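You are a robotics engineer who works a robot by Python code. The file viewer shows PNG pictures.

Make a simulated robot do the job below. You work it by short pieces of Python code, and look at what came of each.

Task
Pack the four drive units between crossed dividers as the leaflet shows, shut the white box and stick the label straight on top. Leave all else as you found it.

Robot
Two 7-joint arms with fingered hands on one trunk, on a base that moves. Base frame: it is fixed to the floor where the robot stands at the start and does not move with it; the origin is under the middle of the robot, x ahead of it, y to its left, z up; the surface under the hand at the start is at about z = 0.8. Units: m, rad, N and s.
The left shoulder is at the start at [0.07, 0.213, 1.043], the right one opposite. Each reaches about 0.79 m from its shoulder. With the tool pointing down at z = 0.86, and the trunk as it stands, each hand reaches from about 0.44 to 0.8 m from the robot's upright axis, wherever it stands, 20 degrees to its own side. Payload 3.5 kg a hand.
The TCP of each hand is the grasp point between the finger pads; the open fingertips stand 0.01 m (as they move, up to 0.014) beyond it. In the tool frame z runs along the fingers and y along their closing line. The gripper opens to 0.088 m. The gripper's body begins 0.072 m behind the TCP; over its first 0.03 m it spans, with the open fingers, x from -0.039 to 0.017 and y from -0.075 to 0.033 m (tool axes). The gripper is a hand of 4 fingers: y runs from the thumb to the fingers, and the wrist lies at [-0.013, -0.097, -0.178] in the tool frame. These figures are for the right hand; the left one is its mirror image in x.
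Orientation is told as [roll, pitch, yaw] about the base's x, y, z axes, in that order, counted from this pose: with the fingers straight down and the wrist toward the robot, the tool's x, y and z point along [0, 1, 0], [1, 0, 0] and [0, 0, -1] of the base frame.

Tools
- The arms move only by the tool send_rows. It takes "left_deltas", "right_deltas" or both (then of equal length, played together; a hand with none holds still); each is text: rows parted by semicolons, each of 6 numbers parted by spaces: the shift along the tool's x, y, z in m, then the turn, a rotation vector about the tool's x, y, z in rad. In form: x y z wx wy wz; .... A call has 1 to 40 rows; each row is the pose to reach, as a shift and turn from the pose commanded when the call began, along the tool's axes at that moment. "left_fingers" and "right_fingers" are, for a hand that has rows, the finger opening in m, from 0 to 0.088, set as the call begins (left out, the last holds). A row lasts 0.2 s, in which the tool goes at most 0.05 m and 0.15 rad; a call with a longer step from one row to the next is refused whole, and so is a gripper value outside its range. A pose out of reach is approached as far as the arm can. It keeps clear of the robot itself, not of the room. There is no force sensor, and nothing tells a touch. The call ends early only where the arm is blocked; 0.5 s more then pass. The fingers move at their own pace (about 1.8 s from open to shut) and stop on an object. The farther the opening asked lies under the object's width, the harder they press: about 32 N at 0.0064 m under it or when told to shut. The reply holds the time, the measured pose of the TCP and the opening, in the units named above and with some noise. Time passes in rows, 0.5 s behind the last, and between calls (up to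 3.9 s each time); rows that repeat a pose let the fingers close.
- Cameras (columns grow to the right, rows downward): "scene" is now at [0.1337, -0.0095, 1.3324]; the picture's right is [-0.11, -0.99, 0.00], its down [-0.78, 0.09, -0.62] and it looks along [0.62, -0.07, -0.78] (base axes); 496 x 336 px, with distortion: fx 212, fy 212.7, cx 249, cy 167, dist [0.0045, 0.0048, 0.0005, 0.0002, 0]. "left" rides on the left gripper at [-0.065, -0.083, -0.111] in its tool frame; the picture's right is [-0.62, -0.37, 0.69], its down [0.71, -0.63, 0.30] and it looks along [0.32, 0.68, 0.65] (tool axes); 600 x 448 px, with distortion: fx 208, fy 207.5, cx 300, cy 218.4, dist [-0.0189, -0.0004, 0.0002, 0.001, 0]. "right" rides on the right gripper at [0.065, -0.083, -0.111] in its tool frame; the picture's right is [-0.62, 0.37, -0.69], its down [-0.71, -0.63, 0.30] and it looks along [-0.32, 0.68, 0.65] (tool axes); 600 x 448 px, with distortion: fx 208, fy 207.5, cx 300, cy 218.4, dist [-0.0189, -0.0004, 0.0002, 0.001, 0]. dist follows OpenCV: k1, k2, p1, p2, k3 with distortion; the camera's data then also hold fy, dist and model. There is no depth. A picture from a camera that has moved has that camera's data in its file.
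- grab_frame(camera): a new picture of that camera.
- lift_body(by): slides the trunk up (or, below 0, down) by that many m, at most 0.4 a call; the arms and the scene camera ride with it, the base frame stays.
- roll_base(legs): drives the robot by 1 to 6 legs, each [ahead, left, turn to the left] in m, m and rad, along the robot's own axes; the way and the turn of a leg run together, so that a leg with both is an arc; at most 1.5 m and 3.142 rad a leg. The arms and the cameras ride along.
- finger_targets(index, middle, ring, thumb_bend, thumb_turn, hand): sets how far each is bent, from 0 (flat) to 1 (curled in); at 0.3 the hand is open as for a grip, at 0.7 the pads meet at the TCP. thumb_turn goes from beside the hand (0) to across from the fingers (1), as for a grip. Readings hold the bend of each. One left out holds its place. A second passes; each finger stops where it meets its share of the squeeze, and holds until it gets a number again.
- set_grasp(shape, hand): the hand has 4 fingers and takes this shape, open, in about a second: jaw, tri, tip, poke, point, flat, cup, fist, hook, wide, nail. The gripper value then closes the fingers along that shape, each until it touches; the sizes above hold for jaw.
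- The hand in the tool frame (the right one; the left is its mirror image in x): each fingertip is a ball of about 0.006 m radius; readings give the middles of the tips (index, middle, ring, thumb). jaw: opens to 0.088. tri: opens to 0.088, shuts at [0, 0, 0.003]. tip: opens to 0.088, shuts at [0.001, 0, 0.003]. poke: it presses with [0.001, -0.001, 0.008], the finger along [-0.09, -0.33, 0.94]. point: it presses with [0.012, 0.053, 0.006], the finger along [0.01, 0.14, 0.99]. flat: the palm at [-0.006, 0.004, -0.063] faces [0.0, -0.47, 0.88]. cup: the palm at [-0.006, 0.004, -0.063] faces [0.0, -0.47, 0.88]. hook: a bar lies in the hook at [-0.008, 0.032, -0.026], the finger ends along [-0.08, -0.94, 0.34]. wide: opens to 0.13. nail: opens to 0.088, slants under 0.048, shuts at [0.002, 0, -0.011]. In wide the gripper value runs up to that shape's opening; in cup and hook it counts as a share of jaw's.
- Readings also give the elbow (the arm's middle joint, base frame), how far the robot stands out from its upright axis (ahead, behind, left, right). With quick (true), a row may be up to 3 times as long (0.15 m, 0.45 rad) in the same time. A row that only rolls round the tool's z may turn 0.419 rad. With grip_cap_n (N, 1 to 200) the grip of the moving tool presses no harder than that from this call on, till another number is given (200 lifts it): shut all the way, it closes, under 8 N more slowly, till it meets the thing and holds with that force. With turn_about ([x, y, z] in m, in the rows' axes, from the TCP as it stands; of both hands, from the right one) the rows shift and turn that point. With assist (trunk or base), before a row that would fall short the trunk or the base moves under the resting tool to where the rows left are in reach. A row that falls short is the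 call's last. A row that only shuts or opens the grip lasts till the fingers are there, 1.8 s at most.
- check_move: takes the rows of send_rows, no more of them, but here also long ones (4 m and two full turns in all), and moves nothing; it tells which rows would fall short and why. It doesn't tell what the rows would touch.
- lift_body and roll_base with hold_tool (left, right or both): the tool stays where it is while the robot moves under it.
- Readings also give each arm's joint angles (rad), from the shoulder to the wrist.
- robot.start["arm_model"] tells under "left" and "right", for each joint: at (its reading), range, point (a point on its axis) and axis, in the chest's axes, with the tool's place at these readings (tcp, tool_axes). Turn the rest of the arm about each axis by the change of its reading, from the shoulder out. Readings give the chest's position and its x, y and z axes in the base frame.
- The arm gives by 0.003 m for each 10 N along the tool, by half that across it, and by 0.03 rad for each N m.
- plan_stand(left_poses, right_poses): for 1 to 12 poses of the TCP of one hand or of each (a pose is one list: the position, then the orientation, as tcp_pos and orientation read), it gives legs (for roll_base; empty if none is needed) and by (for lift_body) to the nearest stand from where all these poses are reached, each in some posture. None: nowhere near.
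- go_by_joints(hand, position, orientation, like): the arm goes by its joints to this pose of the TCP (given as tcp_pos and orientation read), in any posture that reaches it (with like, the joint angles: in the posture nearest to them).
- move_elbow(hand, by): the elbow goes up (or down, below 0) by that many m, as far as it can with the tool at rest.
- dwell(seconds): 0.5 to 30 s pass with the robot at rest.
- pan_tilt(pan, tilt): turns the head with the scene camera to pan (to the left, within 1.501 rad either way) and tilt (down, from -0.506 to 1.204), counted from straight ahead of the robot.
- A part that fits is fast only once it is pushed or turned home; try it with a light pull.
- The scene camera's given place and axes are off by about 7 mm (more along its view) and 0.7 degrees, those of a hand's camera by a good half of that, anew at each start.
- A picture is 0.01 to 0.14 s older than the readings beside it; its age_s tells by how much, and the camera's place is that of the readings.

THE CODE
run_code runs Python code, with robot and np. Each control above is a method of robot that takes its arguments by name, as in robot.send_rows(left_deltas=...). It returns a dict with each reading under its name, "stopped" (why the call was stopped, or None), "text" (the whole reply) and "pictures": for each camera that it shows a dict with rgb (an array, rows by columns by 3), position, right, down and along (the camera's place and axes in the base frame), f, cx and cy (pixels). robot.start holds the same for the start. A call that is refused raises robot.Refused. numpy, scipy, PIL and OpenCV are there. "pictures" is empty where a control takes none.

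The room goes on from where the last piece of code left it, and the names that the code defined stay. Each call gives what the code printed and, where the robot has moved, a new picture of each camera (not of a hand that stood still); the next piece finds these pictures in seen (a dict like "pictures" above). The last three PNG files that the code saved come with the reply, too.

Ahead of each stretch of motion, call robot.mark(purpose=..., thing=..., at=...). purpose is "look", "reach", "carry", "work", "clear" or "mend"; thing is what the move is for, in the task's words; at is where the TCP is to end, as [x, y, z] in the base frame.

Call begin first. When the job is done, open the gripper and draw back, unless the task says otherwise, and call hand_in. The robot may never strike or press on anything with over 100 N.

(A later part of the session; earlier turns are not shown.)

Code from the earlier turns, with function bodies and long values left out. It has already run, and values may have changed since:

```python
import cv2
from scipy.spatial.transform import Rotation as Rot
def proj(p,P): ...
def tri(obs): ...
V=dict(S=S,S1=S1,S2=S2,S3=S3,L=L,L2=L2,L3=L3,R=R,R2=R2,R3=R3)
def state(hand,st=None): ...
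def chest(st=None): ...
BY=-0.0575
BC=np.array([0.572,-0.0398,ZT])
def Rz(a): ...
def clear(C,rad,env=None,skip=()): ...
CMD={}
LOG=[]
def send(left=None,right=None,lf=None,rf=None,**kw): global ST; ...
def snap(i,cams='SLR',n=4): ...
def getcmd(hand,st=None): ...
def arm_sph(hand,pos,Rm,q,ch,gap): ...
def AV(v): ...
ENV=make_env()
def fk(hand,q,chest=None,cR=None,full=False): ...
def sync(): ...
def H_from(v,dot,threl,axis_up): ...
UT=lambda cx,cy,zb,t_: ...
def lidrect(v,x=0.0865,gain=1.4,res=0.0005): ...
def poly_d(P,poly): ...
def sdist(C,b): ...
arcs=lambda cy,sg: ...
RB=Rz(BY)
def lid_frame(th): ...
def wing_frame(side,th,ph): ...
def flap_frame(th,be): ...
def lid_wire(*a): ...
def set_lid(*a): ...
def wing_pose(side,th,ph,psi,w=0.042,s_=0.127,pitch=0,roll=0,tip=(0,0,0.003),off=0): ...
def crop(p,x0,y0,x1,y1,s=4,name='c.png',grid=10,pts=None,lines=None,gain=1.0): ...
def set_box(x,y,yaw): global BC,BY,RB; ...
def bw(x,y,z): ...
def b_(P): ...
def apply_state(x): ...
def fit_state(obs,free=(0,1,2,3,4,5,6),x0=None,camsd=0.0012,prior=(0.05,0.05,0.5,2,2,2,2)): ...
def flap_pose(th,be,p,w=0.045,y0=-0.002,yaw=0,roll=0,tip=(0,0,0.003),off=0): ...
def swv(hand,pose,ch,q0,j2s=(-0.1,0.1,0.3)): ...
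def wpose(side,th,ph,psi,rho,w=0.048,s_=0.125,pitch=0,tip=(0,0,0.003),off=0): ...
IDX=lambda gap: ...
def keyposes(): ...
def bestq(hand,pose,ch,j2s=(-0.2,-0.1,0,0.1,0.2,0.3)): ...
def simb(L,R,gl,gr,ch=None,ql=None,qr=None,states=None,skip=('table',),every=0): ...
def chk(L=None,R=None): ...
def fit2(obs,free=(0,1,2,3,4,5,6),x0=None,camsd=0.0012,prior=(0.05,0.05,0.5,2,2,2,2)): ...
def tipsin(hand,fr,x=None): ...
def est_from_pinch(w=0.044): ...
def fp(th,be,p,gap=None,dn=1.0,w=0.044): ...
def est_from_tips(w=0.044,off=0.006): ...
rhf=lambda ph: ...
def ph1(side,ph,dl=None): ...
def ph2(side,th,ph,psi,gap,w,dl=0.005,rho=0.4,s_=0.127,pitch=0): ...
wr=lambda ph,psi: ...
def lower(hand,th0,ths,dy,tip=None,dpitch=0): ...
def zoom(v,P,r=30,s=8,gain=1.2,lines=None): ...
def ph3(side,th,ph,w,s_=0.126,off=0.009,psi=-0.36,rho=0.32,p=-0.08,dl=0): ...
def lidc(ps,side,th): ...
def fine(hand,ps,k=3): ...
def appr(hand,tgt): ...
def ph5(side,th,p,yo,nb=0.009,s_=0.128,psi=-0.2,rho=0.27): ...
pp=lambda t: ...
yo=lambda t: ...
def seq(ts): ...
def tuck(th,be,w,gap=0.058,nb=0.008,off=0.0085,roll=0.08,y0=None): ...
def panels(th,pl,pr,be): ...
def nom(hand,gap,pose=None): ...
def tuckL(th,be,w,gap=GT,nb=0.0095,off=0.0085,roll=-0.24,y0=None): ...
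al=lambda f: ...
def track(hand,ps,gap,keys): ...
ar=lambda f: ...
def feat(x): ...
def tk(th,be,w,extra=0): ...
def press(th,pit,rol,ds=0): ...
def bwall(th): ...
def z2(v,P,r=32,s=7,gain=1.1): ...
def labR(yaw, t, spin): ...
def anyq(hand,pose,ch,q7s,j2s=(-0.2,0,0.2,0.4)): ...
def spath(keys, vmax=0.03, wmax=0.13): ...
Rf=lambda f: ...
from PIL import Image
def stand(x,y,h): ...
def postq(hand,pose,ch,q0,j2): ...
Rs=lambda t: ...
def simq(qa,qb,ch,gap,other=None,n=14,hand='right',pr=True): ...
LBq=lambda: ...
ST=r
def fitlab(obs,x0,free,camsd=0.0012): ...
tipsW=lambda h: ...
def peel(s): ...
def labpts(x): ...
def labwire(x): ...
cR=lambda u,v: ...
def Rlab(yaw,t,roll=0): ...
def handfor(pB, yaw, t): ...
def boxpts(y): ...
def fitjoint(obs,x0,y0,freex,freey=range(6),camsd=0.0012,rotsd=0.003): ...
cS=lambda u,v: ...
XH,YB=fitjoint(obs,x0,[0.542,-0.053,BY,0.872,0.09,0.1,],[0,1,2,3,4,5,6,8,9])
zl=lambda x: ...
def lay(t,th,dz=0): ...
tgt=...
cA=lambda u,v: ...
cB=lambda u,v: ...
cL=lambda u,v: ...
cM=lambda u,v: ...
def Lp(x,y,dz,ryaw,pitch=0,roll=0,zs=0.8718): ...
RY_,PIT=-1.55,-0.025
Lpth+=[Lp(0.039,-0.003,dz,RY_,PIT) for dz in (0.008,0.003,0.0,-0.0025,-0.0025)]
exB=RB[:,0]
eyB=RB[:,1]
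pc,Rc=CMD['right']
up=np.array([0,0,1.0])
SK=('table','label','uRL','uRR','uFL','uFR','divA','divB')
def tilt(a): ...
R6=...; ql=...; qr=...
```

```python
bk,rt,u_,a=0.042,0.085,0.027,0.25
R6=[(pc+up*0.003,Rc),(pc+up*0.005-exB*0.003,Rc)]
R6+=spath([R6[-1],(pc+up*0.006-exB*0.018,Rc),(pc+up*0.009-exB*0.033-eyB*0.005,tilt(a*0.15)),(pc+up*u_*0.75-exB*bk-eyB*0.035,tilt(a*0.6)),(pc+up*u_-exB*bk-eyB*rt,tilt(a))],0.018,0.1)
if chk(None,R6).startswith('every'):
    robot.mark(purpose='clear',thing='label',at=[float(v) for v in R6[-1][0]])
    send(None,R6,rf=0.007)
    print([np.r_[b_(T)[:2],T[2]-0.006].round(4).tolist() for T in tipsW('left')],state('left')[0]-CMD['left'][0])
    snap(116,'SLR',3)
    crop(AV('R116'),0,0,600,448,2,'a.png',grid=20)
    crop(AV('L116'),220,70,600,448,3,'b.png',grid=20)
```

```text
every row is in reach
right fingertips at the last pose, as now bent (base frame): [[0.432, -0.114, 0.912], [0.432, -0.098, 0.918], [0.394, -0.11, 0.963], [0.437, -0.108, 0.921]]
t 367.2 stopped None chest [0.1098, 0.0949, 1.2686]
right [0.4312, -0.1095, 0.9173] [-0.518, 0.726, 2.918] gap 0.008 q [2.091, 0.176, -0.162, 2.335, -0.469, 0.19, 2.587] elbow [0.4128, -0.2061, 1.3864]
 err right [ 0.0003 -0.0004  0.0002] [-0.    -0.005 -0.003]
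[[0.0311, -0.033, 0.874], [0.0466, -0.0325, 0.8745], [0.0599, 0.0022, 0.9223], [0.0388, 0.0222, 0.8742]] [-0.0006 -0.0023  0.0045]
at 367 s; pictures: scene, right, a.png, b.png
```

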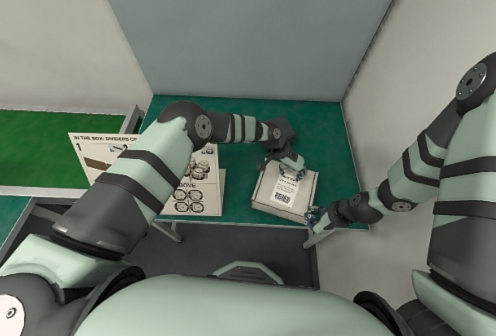

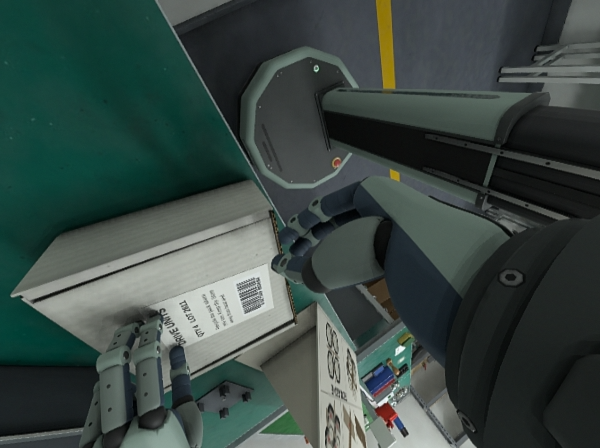

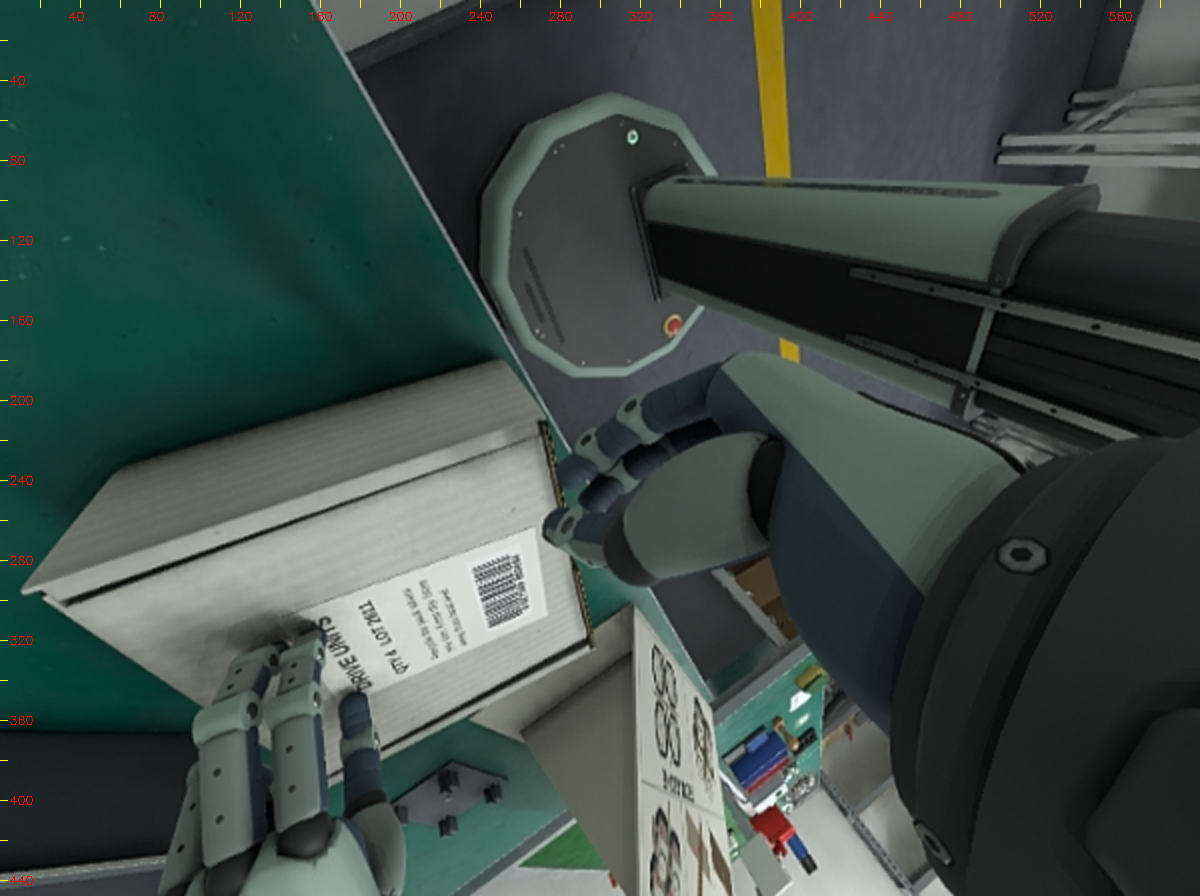

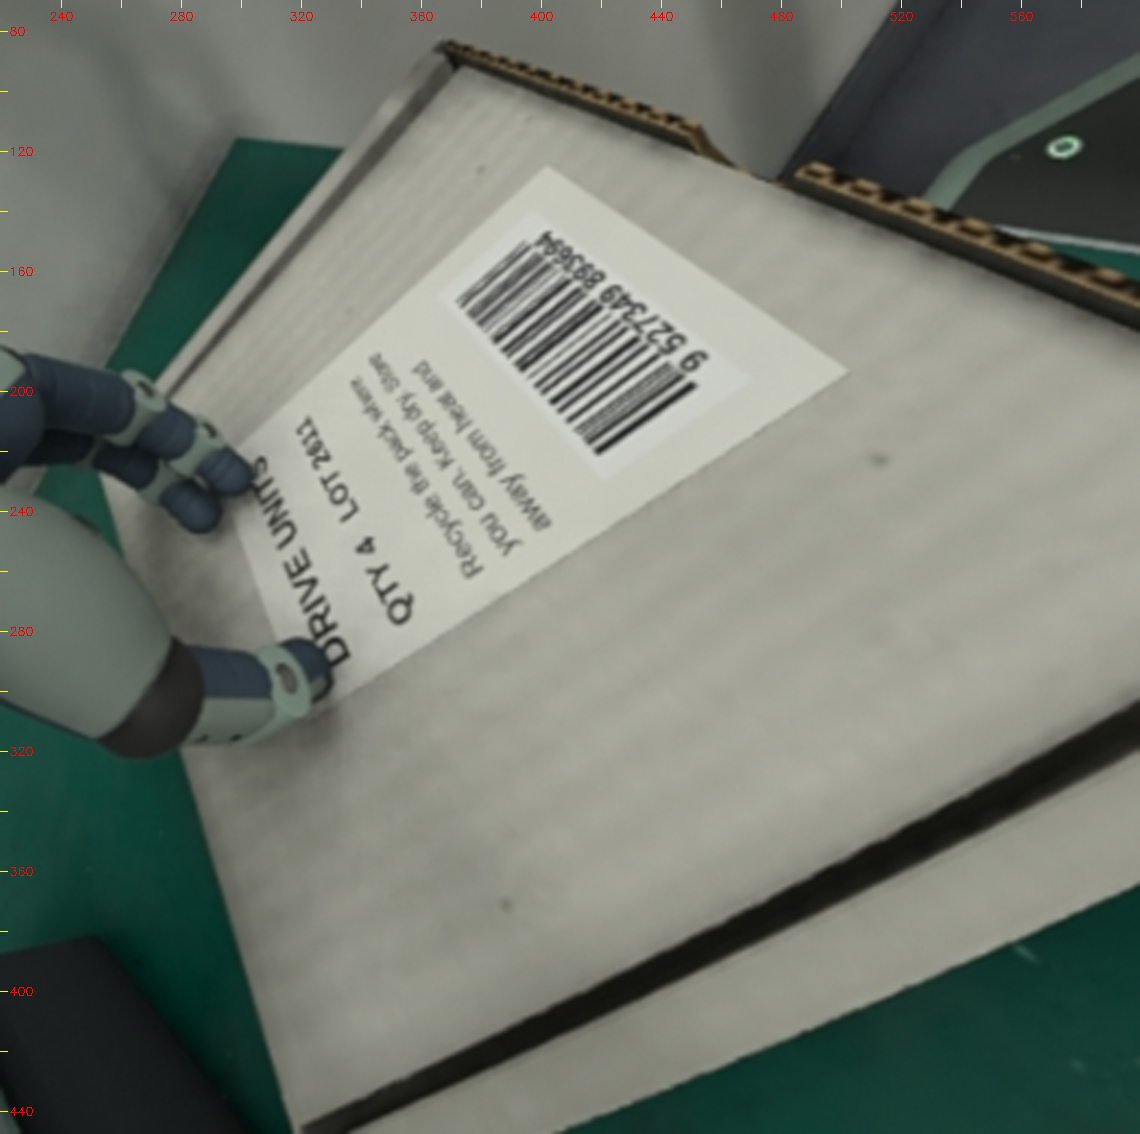

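```python
crop(AV('R116'),100,240,310,390,6,'a.png',pts=tipsW('left'))
crop(AV('L116'),255,200,365,330,9,'b.png',pts=tipsW('left'))
crop(AV('S116'),240,140,335,230,12,'c.png')
print(ST['text'][:1500])
```

```text
clock: 367.2
left_tcp_pos: [0.5754, -0.0729, 0.8828]
left_orientation: [0.0, -0.02, -1.876]
left_finger_gap: 0.0427
left_shape: tri
left_bend: [0.51, 0.51, 0.95, 0.5, 1.0]
left_fingertips: [[-0.0086, 0.0274, 0.0033], [0.0069, 0.0272, 0.0028], [0.0209, -0.0063, -0.0456], [0.0002, -0.0276, 0.002]]
left_joint angles: [1.607, -0.232, 0.447, 1.004, -0.265, -0.557, -1.382]
left_elbow: [0.4753, 0.1945, 1.2555]
right_tcp_pos: [0.4312, -0.1095, 0.9173]
right_orientation: [-0.518, 0.726, 2.918]
right_finger_gap: 0.008
right_shape: tri
right_bend: [0.67, 0.67, 0.96, 0.66, 1.0]
right_fingertips: [[0.0073, 0.0083, 0.0033], [-0.0073, 0.0088, 0.003], [-0.021, -0.0061, -0.0478], [-0.0007, -0.0099, 0.0022]]
right_joint angles: [2.091, 0.176, -0.162, 2.335, -0.469, 0.19, 2.587]
right_elbow: [0.4128, -0.2061, 1.3864]
right joints allow a turn about the tool's z of: [1.222, -0.698]
trunk travel left (down, up): [-0.831, 0.009]
robot x, y, heading: [0.1108, 0.0991, -0.106]
stands out: [0.563, 0.265, 0.276, 0.33]
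chest position: [0.1098, 0.0949, 1.2686]
chest axes: [[0.9943, -0.1067, -0.0017], [0.1067, 0.9943, 0.0007], [0.0016, -0.0009, 1.0]]
head pan, tilt: [0.099, 1.049]
at 367 s; pictures: a.png, b.png, c.png
```

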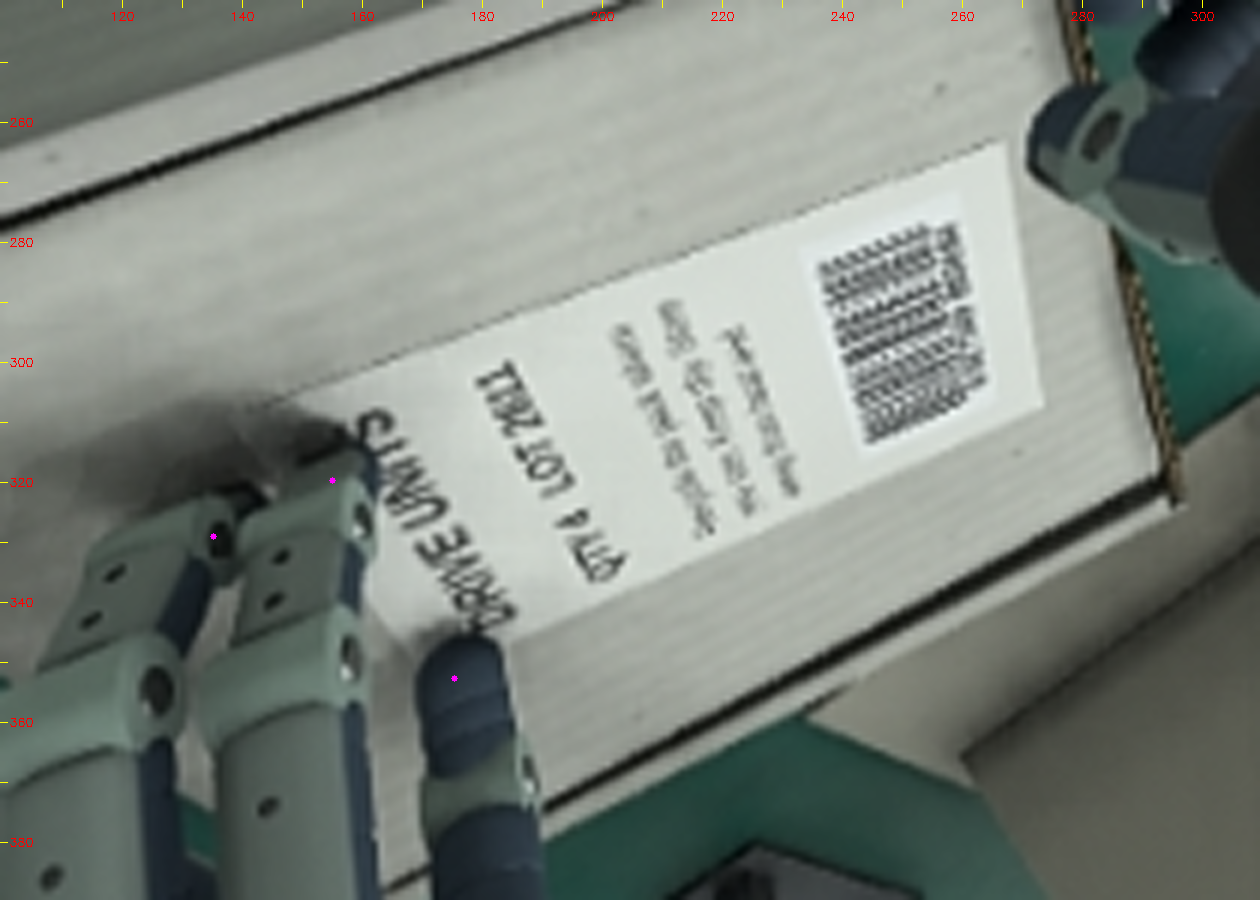

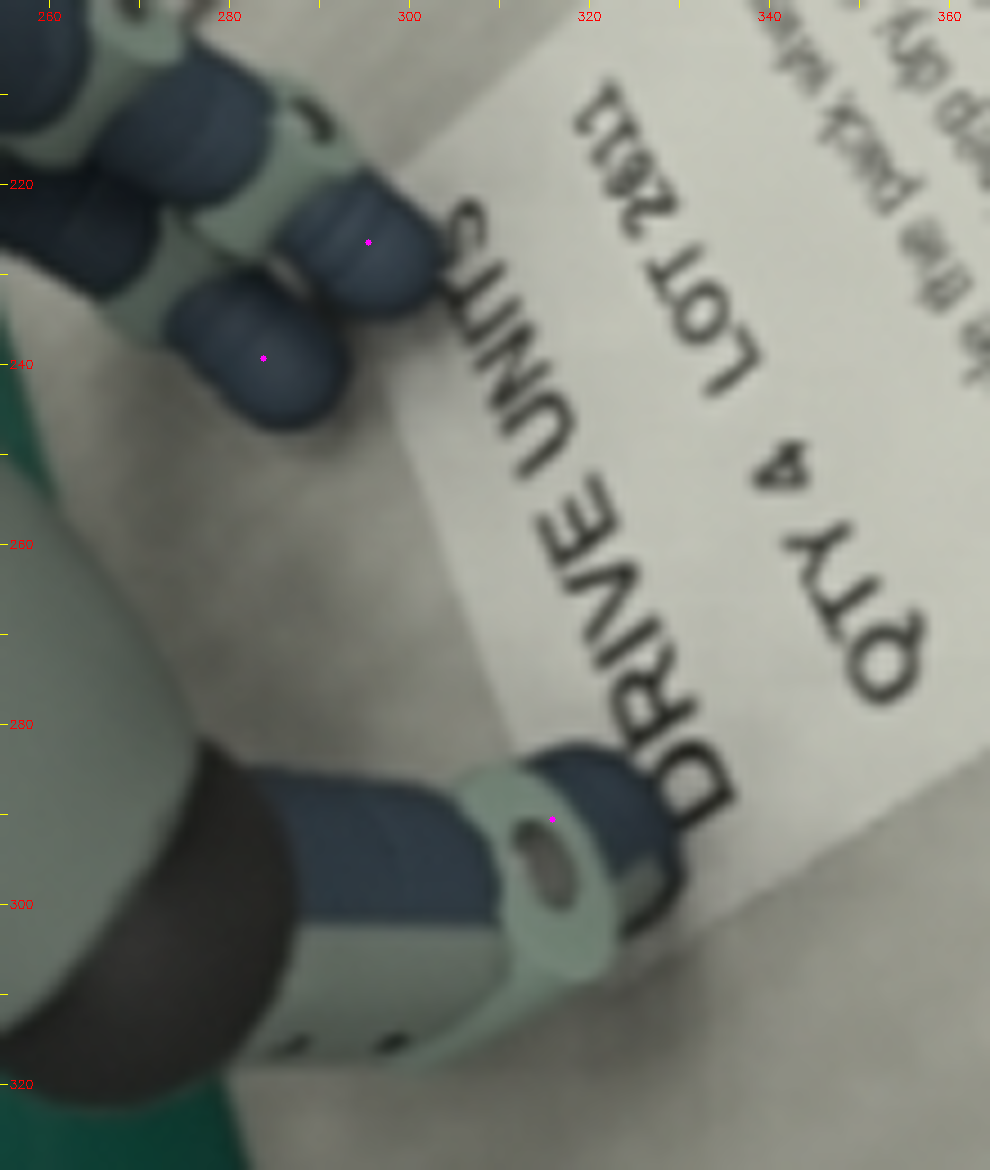

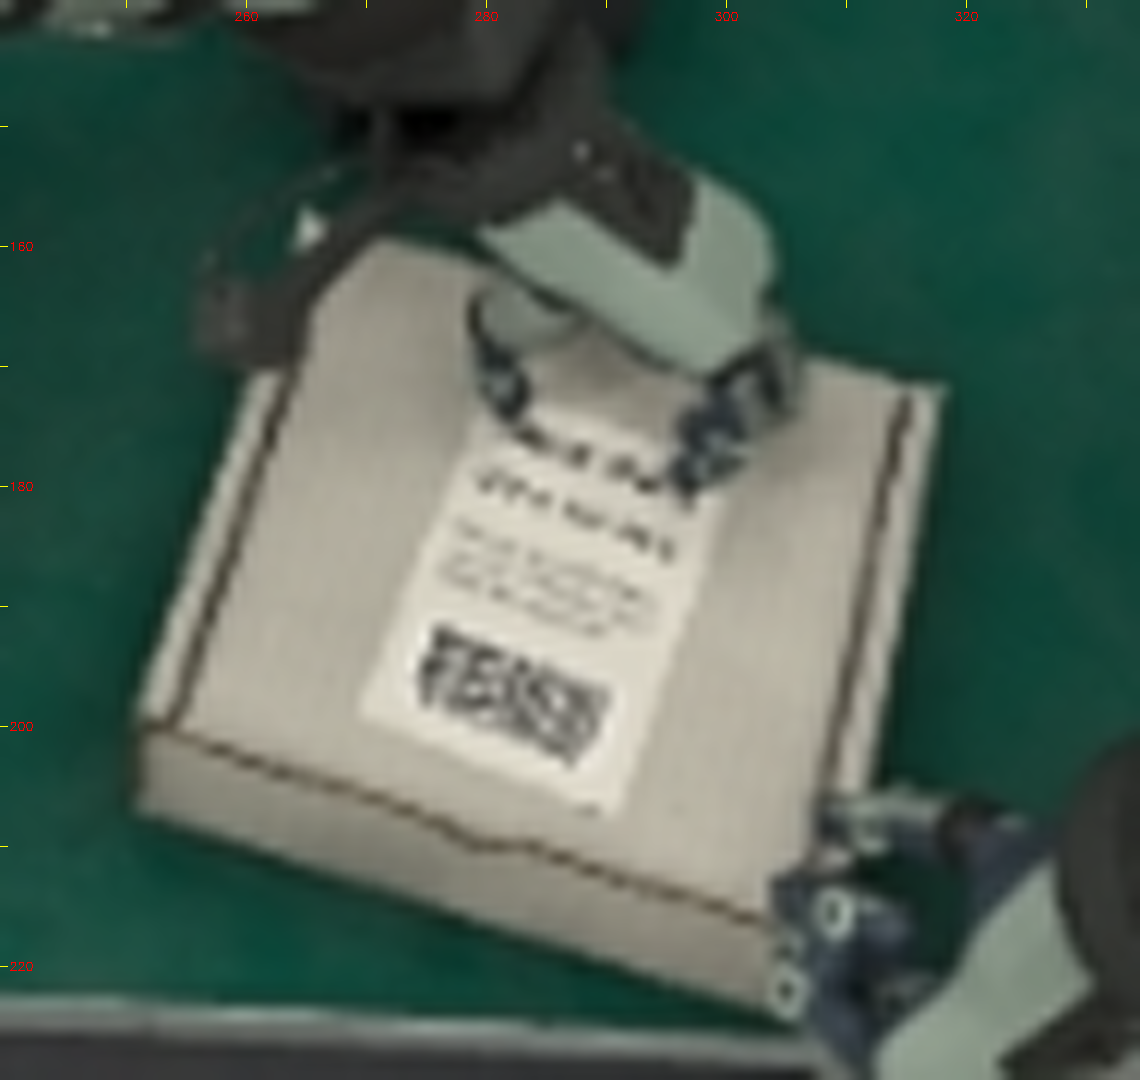

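```python
c6=lambda u,v:(u/6+99.5,v/6+239.5);c3=lambda u,v:(u/3+219.5,v/3+69.5);c9=lambda u,v:(u/9+254.5,v/9+199.5);cS2=lambda u,v:(u/12+239.5,v/12+139.5)
obs={'R116':{'BR':c6(1004,140),'BL':c6(1047,406),'eR2':[c6(600,283)],'eR3':[c6(300,393)],'eL2':[c6(700,562)],'eT':[c6(385,625)],'BRo':(10,295.5),'FLo':(295.8,324)},
     'L116':{'BR':c3(547,165),'BL':c3(850,371),'eT':[c9(385,385),c9(505,735)],'eL3':[c9(980,748)],'eR3':[c9(560,22)],'FRo':c3(443,40)},
     'S116':{'BL':cS2(357,715),'BR':cS2(618,818),'BRo':cS2(947,384)}}
XH,YB2=fitjoint(obs,[0.475,-0.035,0.87,BY-0.1,-0.03,0,0.039,0.039,0,0],YB,[0,1,2,3,4,5],[0,1,2,3])
F=labpts(XH);print({k:(Rz(-YB2[2])@(v-np.r_[YB2[:2],0])).round(4).tolist() for k,v in F.items()})
print('angle deg',np.degrees(XH[3]-YB2[2]))
for a,b in((c6(940,90),c3(482,170)),(c6(643,213),c3(350,311)),(c6(1018,451),c3(879,460)),(c6(638,716),c3(505,905))):
    P,e=tri([(AV('R116'),*a),(AV('L116'),*b)]);print(b_(P).round(4)[:2],P[2].round(4),e)
print(V['L116']['position'],state('left')[0]+state('left')[1]@[-0.065,-0.083,-0.111])
```

```text
label [ 0.4747 -0.0281  0.8677 -0.42   -0.0244  0.0005  0.039   0.039   0.      0.    ] sd [0.0016 0.0014 0.0013 0.0046 0.007  0.008 ]
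box [ 0.5411 -0.0524 -0.3314  0.8699  0.0906  0.1002] sd [0.0019 0.0015 0.0063 0.0012]
  R116 [ 0.0014  0.0024 -0.0009 -0.0022 -0.0015  0.0015] {'BR': [0.2, -0.1], 'BL': [-0.2, -0.0], 'eR2': [0.3], 'eR3': [-0.1], 'eL2': [-0.3], 'eT': [0.5], 'BRo': [-0.1, -0.2], 'FLo': [1.0, 0.5]}
  L116 [-0.002  -0.0008  0.0006 -0.0018  0.0012 -0.0021] {'BR': [0.4, -0.2], 'BL': [-0.2, -0.2], 'eT': [0.4, 0.0], 'eL3': [0.2], 'eR3': [0.6], 'FRo': [-0.0, 0.2]}
  S116 [ 0.0001 -0.0004  0.0002 -0.0023 -0.0008 -0.001 ] {'BL': [0.0, -0.1], 'BR': [0.0, 0.2], 'BRo': [-0.2, -0.1]}
{'BL': [-0.0673, 0.0397, 0.8678], 'BR': [-0.0741, -0.037, 0.8677], 'KL': [-0.0285, 0.0362, 0.8687], 'KR': [-0.0353, -0.0405, 0.8687], 'ML': [0.0104, 0.0328, 0.8697], 'MR': [0.0036, -0.0439, 0.8696], 'TL': [0.049, 0.0294, 0.8706], 'TR': [0.0422, -0.0473, 0.8706]}
angle deg -5.077236302216116
[-0.0668 -0.0496] 0.8694 [0.0013, 0.0013]
[-0.0199 -0.0501] 0.8707 [0.001, 0.001]
[-0.0592  0.0537] 0.8682 [0.0011, 0.0011]
[0.0272 0.0752] 0.8701 [0.0004, 0.0004]
[0.5382 0.0305 0.9931] [0.539  0.0279 0.9921]
at 367 s; pictures: none, as the robot has not moved
```

```python
keep=CMD['left'];getcmd('left');print(keep[0],CMD['left'][0]-keep[0]);rob=CMD['left'];CMD['left']=keep
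sync();ch=chest()[0];q=np.array(ST['left_joint angles']);p,Rm=state('left')
print(fk('left',q,ch)[0],p)
C,rad=arm_sph('left',p,Rm,q,ch,0.042);print(clear(C,rad,skip=('lid','uRL','uRR','divA','divB','label','table')))
d=sdist(C,ENV['leaflet'])-rad;print(d.min(),d.argmin())
# errors of the left hand in free air and in earlier presses
for r in LOG[-14:]:
    print(r['clock'],r['left_tcp_pos'],r['left_joint angles'],r['chest position'],r['left_fingertips'][0],r['left_finger_gap'])
im=Image.fromarray(V['S116']['rgb'][60:240,40:340]);im.resize((im.width*4,im.height*4),Image.LANCZOS).save('a.png')
im=Image.fromarray(V['S114']['rgb'][60:240,40:340]);im.resize((im.width*4,im.height*4),Image.LANCZOS).save('b.png')
```

```text
left cmd [ 0.5761 -0.0703  0.8782] [ 0.0003 -0.0252 -1.8747]
[ 0.576  -0.0706  0.8783] [ 0.0001  0.0002 -0.0001]
[ 0.5718 -0.0726  0.8833] [ 0.5754 -0.0729  0.8828]
{'bback': (0.032, 7), 'uFR': (0.04, 0), 'uFL': (0.044, 21)}
0.06833961984215398 51
304.8 [0.4984, -0.0194, 0.908] [1.777, -0.15, 0.295, 1.862, -0.192, 1.176, -0.262] [0.0083, 0.0457, 1.2652] [-0.0087, 0.0353, 0.0032] 0.0563
307.1 [0.4866, -0.014, 0.8818] [1.754, 0.005, 0.654, 1.763, 0.436, 0.665, -0.122] [0.0095, 0.0479, 1.2685] [-0.0068, 0.0333, 0.0035] 0.0538
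307.8 [0.4862, -0.016, 0.8799] [1.745, 0.002, 0.651, 1.756, 0.431, 0.67, -0.124] [0.0092, 0.048, 1.2686] [-0.0074, 0.0337, 0.0043] 0.0572
308.6 [0.4865, -0.0142, 0.9007] [1.805, 0.019, 0.679, 1.806, 0.469, 0.649, -0.094] [0.0098, 0.0479, 1.2685] [-0.0074, 0.0337, 0.0043] 0.0576
310.1 [0.4665, -0.0019, 0.9654] [2.037, 0.169, 0.632, 1.97, 0.236, 0.386, -0.44] [0.0097, 0.0481, 1.2685] [-0.0074, 0.0164, 0.0045] 0.0221
313.8 [0.5696, 0.0477, 0.9663] [2.037, 0.169, 0.632, 1.972, 0.236, 0.386, -0.438] [0.1126, 0.0951, 1.2673] [-0.0075, -0.0009, 0.0021] 0.0
316.9 [0.5708, 0.0469, 0.9655] [2.037, 0.169, 0.632, 1.97, 0.236, 0.386, -0.438] [0.1131, 0.0952, 1.2674] [-0.0068, -0.0002, 0.0035] 0.0
327.5 [0.5709, 0.047, 0.9655] [2.037, 0.169, 0.632, 1.972, 0.236, 0.386, -0.438] [0.1132, 0.0954, 1.2674] [-0.0068, -0.0002, 0.0035] 0.0
332.2 [0.5709, 0.0469, 0.9655] [2.037, 0.169, 0.632, 1.97, 0.236, 0.386, -0.438] [0.1131, 0.0953, 1.2674] [-0.0068, -0.0002, 0.0035] 0.0
338.5 [0.5711, 0.0471, 0.9654] [2.035, 0.169, 0.632, 1.969, 0.234, 0.387, -0.44] [0.115, 0.0954, 1.2694] [-0.0068, -0.0002, 0.0035] 0.0
348.3 [0.5718, 0.047, 0.9651] [2.037, 0.169, 0.632, 1.969, 0.236, 0.384, -0.438] [0.1127, 0.0969, 1.268] [-0.0068, -0.0002, 0.0035] 0.0
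355.6 [0.5719, 0.0469, 0.965] [2.032, 0.169, 0.63, 1.967, 0.234, 0.386, -0.44] [0.1123, 0.0962, 1.2702] [-0.0068, -0.0002, 0.0035] 0.0
363.8 [0.5756, -0.0719, 0.8834] [1.611, -0.23, 0.445, 1.009, -0.265, -0.553, -1.384] [0.1118, 0.0963, 1.2687] [-0.0086, 0.0274, 0.0033] 0.0415
367.2 [0.5754, -0.0729, 0.8828] [1.607, -0.232, 0.447, 1.004, -0.265, -0.557, -1.382] [0.1098, 0.0949, 1.2686] [-0.0086, 0.0274, 0.0033] 0.0427
at 367 s; pictures: scene, a.png, b.png
```

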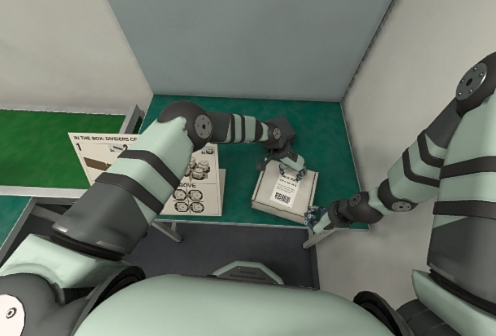

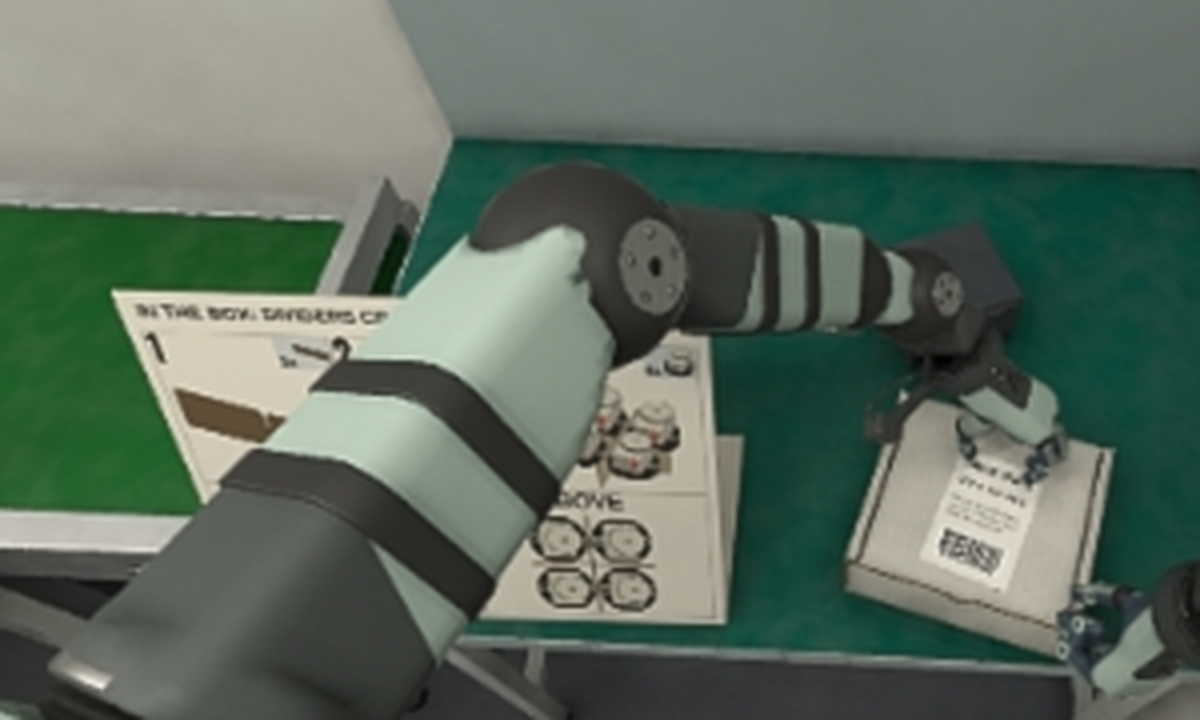

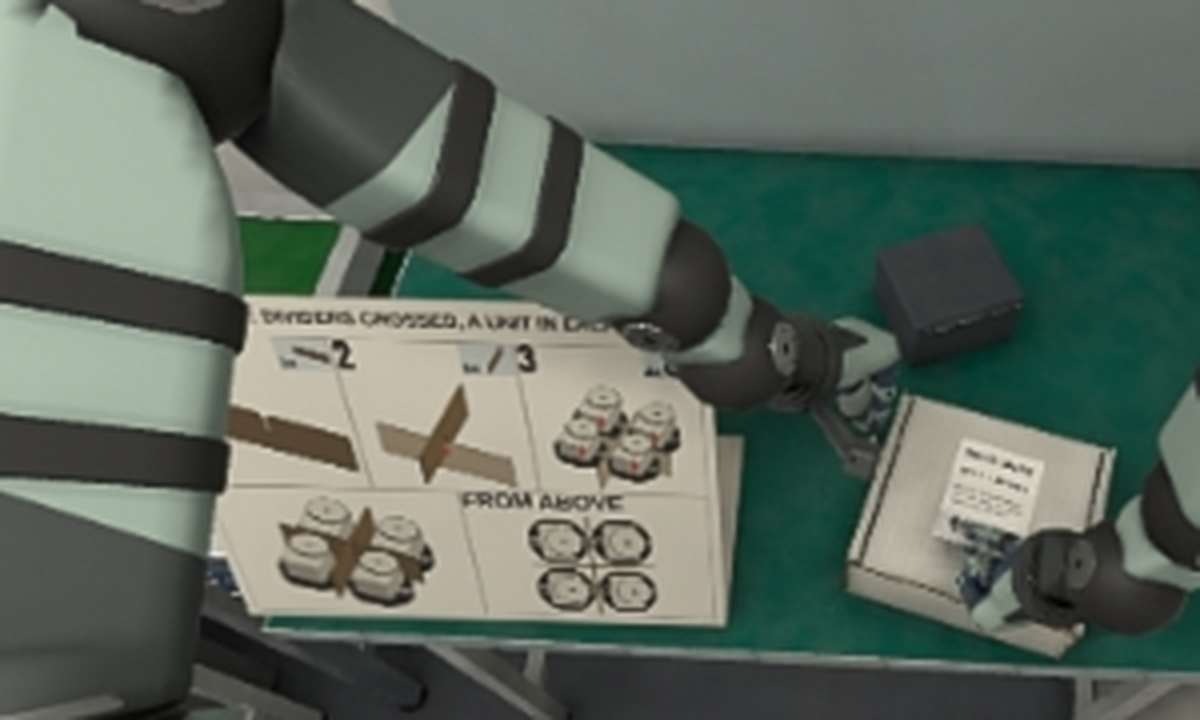

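```python
rowsT=[]
for r in LOG:
    if 'chest axes' not in r or 'left_elbow' not in r or 'right_elbow' not in r: continue
    x,y,h=r['robot x, y, heading'];A=np.array(r['chest axes']);c=np.array(r['chest position']);Q=Rz(-h)
    f=[]
    for hd in('left','right'):
        p,Rm=state(hd,r);w=p+Rm@[0,-0.097,-0.178]
        f.append([Q@(np.array(r[hd+'_elbow'])-[x,y,0]),Q@(w-[x,y,0]),Q@(p-[x,y,0])])
    f=np.array(f).sum(0)
    rowsT.append([r['clock'],c[2],*(Q@A[2])[:2],*(Q@(c-[x,y,0]))[:2],*f[:,0],*f[:,1]])
T=np.array(rowsT);m=(T[:,1]>1.25);print(m.sum(),len(T))
for nm,col,cs in(('pitch',2,slice(6,9)),('roll',3,slice(9,12)),('x',4,slice(6,9)),('y',5,slice(9,12))):
    X=np.c_[np.ones(len(T)),T[:,cs]];tr=m&(T[:,0]<360);co=np.linalg.lstsq(X[tr],T[tr,col],rcond=None)[0];e=T[:,col]-X@co
    print(nm,co.round(4),'rms %.5f'%e[tr].std(),'last',e[-14:].round(4))
print(T[-14:,0]);print(T[-14:,2].round(4));print([r['right_tcp_pos'] for r in LOG[-3:]])
```

```text
114 124
pitch [ 0.0008  0.0017  0.0059 -0.0035] rms 0.00055 last [ 0.0001  0.0002 -0.      0.0004  0.0002 -0.0003  0.0002  0.0002  0.0002  0.0002  0.0003  0.0003 -0.0014 -0.0021]
roll [0.     0.0033 0.0017 0.0005] rms 0.00016 last [-0.0002 -0.      0.0001 -0.     -0.0001 -0.0001 -0.0001 -0.     -0.0002  0.0002  0.     -0.0001  0.0003  0.0003]
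x [ 0.0082 -0.0088  0.0065 -0.0034] rms 0.00125 last [ 0.0006  0.0012  0.001   0.0015  0.0012 -0.002  -0.0015 -0.0016 -0.0016  0.0004 -0.0016 -0.0018 -0.0029 -0.0051]
y [ 0.0002 -0.0015  0.0206 -0.0129] rms 0.00143 last [-0.0016  0.0013  0.0014  0.0014  0.0009 -0.0021 -0.0011 -0.0011 -0.0012 -0.001  -0.0012 -0.0019 -0.0017 -0.0027]
[304.8 307.1 307.8 308.6 310.1 313.8 316.9 327.5 332.2 338.5 348.3 355.6 363.8 367.2]
[0.0034 0.0038 0.0036 0.004  0.004  0.0032 0.0038 0.0039 0.0038 0.0039 0.0032 0.0034 0.0023 0.0017]
[[0.4966, -0.0431, 0.8907], [0.4963, -0.0433, 0.8906], [0.4312, -0.1095, 0.9173]]
at 367 s; pictures: none, as the robot has not moved
```

```python
def rect(v,s=4000,ext=0.115,z0=0.8695,sl=0.022):
    n=int(2*ext*s);g=(np.arange(n)+.5)/s-ext
    X,Y=np.meshgrid(-g,-g,indexing='ij')   # rows: box x downwards, columns: box y leftwards
    P=np.c_[X.ravel(),Y.ravel(),np.zeros(X.size)]@RB.T+BC;P[:,2]=z0+sl*X.ravel()
    cam=AV(v);uv=proj(cam,P).reshape(n,n,2).astype(np.float32)
    ok=((P-np.array(cam['position']))@np.array(cam['along'])>0.01).reshape(n,n);uv[~ok]=-10
    return cv2.remap(np.ascontiguousarray(V[v]['rgb']),uv[...,0],uv[...,1],cv2.INTER_CUBIC)
def gridim(im,name,s=4000,ext=0.115):
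    im=im.copy()
    for t in np.arange(-0.1,0.101,0.02):
        k=int((ext-t)*s)
        im[k,::6]=(255,0,255);im[::6,k]=(255,0,255)
    Image.fromarray(im).save(name)
for v,nm in(('R116','a.png'),('L116','b.png'),('S116','c.png')): gridim(rect(v),nm)
```

```text
at 367 s; pictures: a.png, b.png, c.png
```

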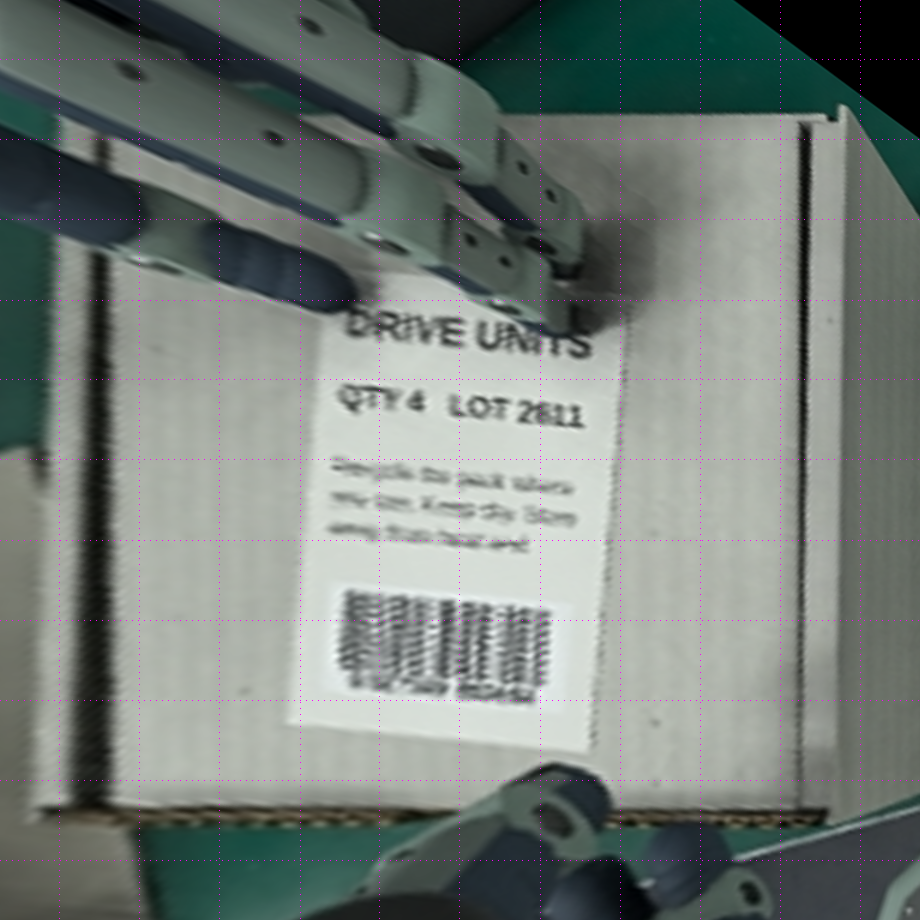

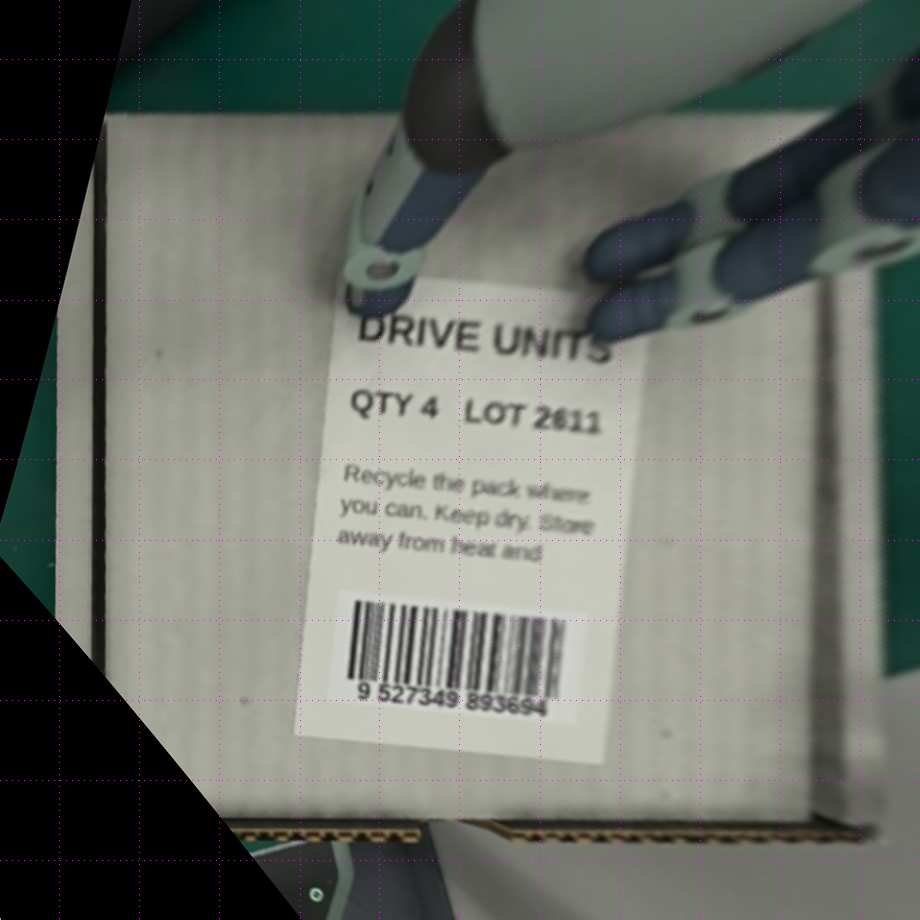

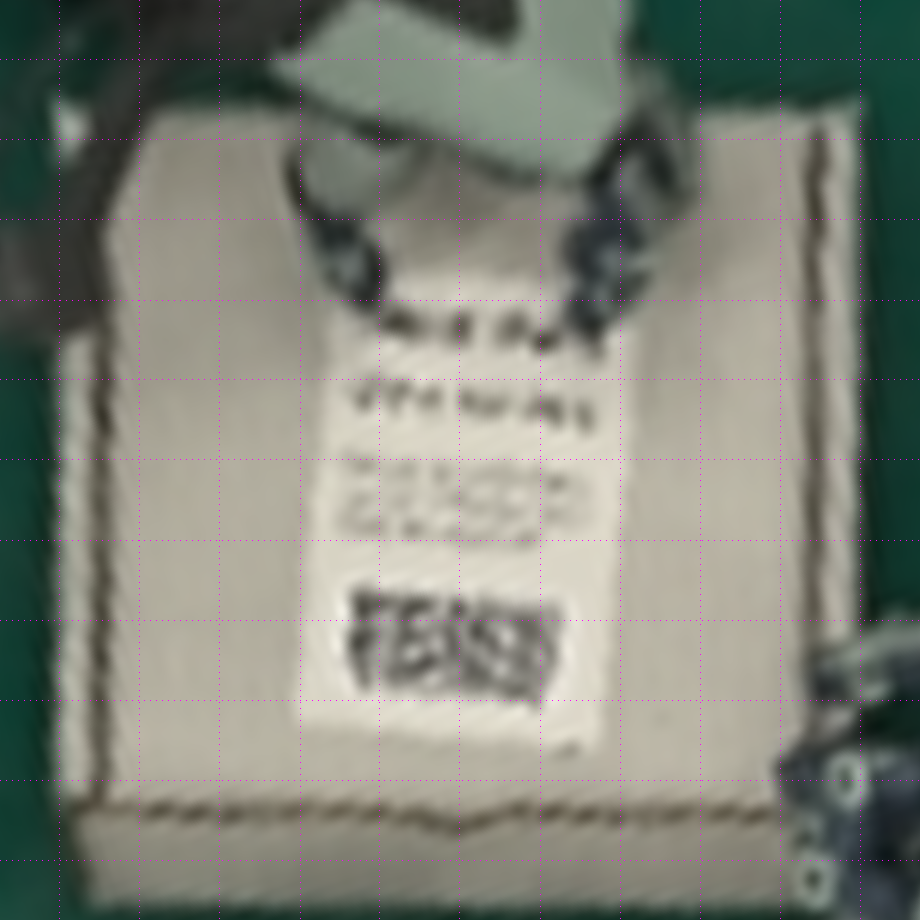

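```python
pc,Rc=CMD['left'];piv=bw(0.025,-0.004,0)
def twist(a,dz):
    p=piv+Rz(a)@(pc-piv);p[2]=pc[2]+dz;return (p,Rz(a)@Rc)
L7=[twist(0.01,0.0015),twist(0.03,0.002),twist(0.055,0.002),twist(0.08,0.002),twist(0.095,0.002)]
if chk(L7,None).startswith('every'):
    robot.mark(purpose='mend',thing='label',at=[float(v) for v in L7[-1][0]])
    send(L7,None)
    print([np.r_[b_(T)[:2],T[2]-0.006].round(4).tolist() for T in tipsW('left')],ST['chest axes'])
    snap(117,'SLR',3)
    for v,nm in(('R117','a.png'),('L117','b.png')): gridim(rect(v),nm)
```

```text
every row is in reach
left fingertips at the last pose, as now bent (base frame): [[0.563, -0.094, 0.878], [0.577, -0.097, 0.878], [0.598, -0.066, 0.926], [0.582, -0.042, 0.877]]
t 368.7 stopped None chest [0.1121, 0.0948, 1.2693]
left [0.5771, -0.0714, 0.8846] [0.004, -0.022, -1.79] gap 0.0407 q [1.639, -0.213, 0.459, 1.084, -0.244, -0.459, -1.339] elbow [0.4789, 0.1955, 1.263]
 err left [ 0.0008 -0.0021  0.0043] [ 0.002 -0.005 -0.01 ]
[[0.0346, -0.0316, 0.8759], [0.05, -0.0298, 0.8764], [0.0601, 0.006, 0.9241], [0.0384, 0.0219, 0.8746]] [[0.9943, -0.1068, -0.0025], [0.1068, 0.9943, 0.0012], [0.0023, -0.0015, 1.0]]
at 369 s; pictures: scene, left, a.png, b.png
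```

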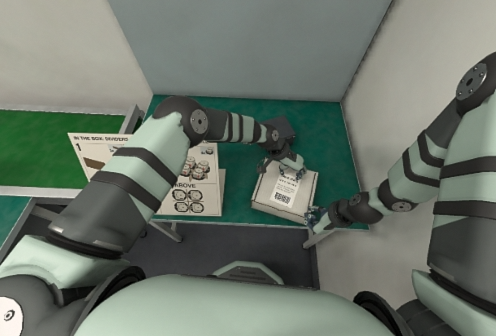

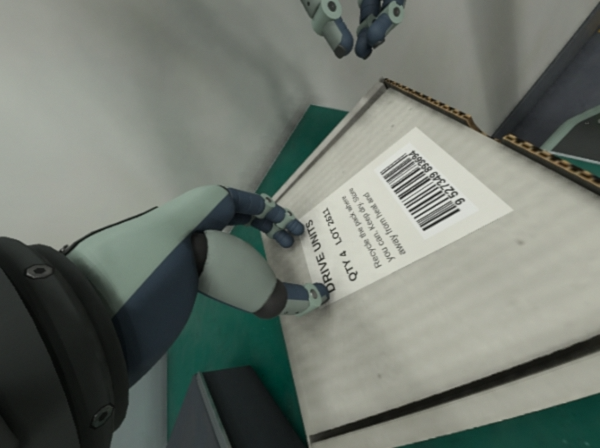

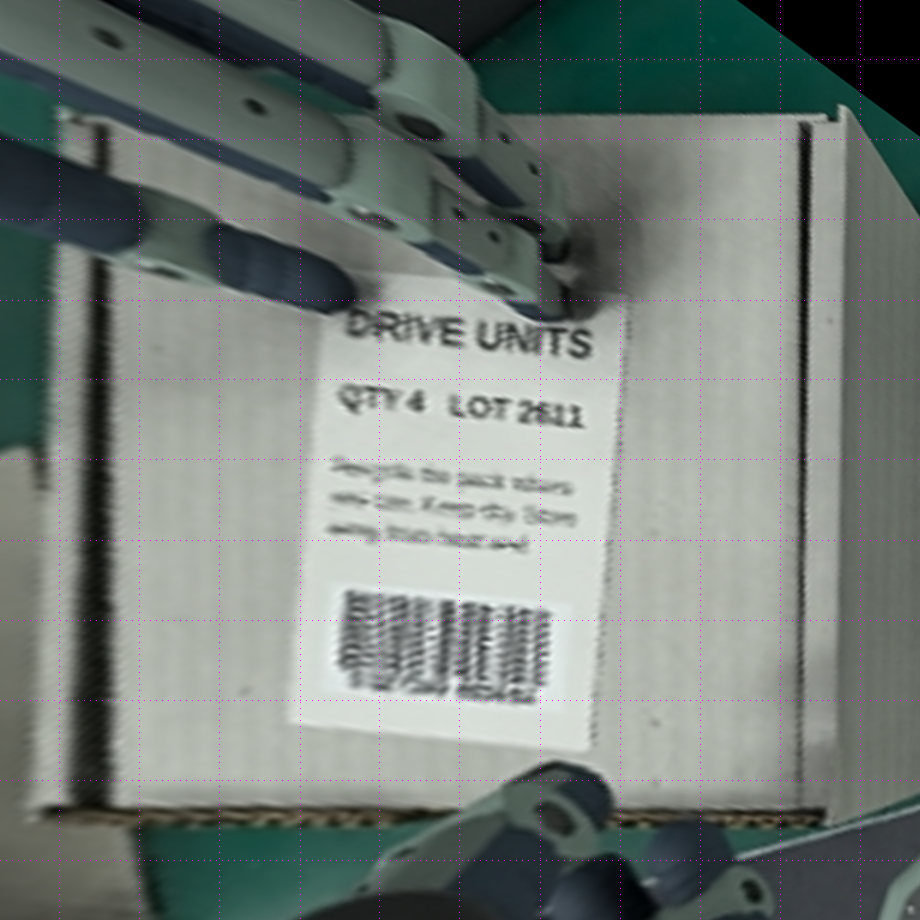

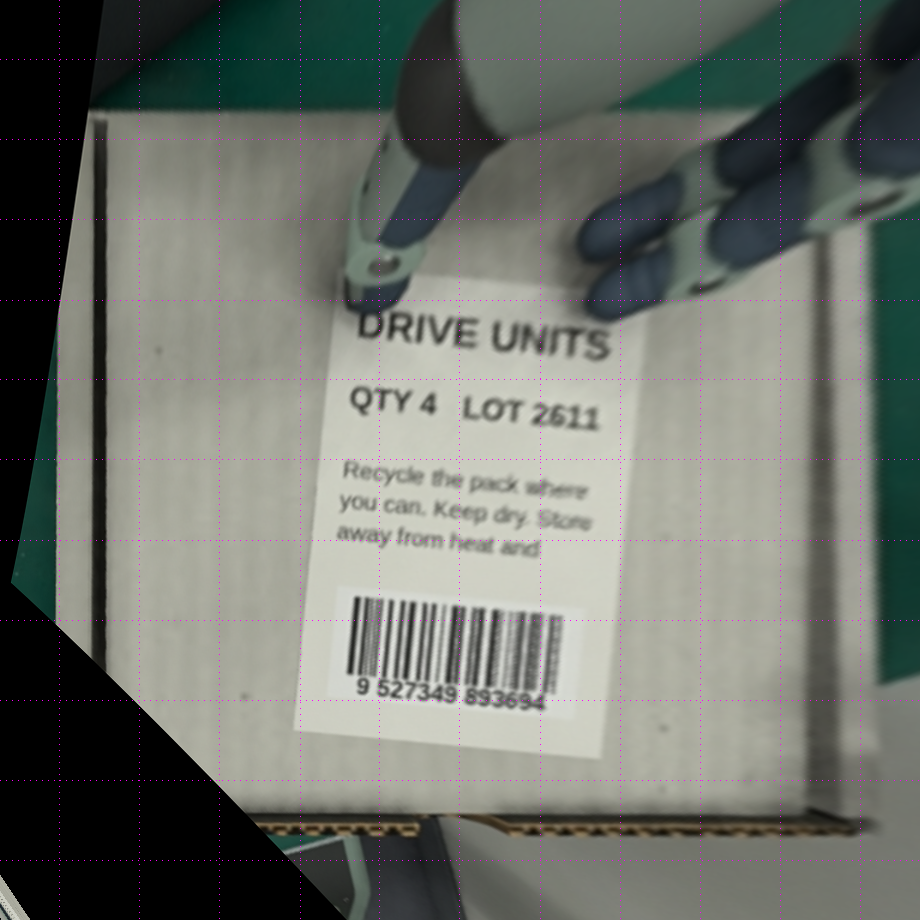

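```python
for r in LOG[-3:]: print(r['clock'],r['left_tcp_pos'],r['left_orientation'],r['left_fingertips'],r['left_bend'],r['chest position'],r['chest axes'][2])
def strip(keys,x0,y0,x1,y1,s,name,vert=False):
    ims=[cv2.resize(np.ascontiguousarray(V[k]['rgb'][y0:y1,x0:x1]),None,fx=s,fy=s,interpolation=cv2.INTER_CUBIC) for k in keys]
    for im in ims: im[::10*s,::4]=(255,0,255);im[::4,::10*s]=(255,0,255)
    Image.fromarray(np.vstack(ims) if vert else np.hstack(ims)).save(name)
strip(['L115','L116','L117'],270,205,345,320,7,'a.png')
strip(['R116','R117'],120,295,200,375,9,'b.png')
```

```text
363.8 [0.5756, -0.0719, 0.8834] [0.001, -0.02, -1.876] [[-0.0086, 0.0274, 0.0033], [0.0069, 0.0272, 0.0028], [0.0209, -0.0063, -0.0456], [-0.0014, -0.0277, 0.0027]] [0.51, 0.51, 0.95, 0.51, 1.0] [0.1118, 0.0963, 1.2687] [0.0022, -0.0006, 1.0]
367.2 [0.5754, -0.0729, 0.8828] [0.0, -0.02, -1.876] [[-0.0086, 0.0274, 0.0033], [0.0069, 0.0272, 0.0028], [0.0209, -0.0063, -0.0456], [0.0002, -0.0276, 0.002]] [0.51, 0.51, 0.95, 0.5, 1.0] [0.1098, 0.0949, 1.2686] [0.0016, -0.0009, 1.0]
368.7 [0.5771, -0.0714, 0.8846] [0.004, -0.022, -1.79] [[-0.0086, 0.0274, 0.0033], [0.0069, 0.0272, 0.0028], [0.0209, -0.0063, -0.0456], [0.0008, -0.0255, 0.0034]] [0.51, 0.51, 0.95, 0.54, 1.0] [0.1121, 0.0948, 1.2693] [0.0023, -0.0015, 1.0]
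at 369 s; pictures: a.png, b.png
```

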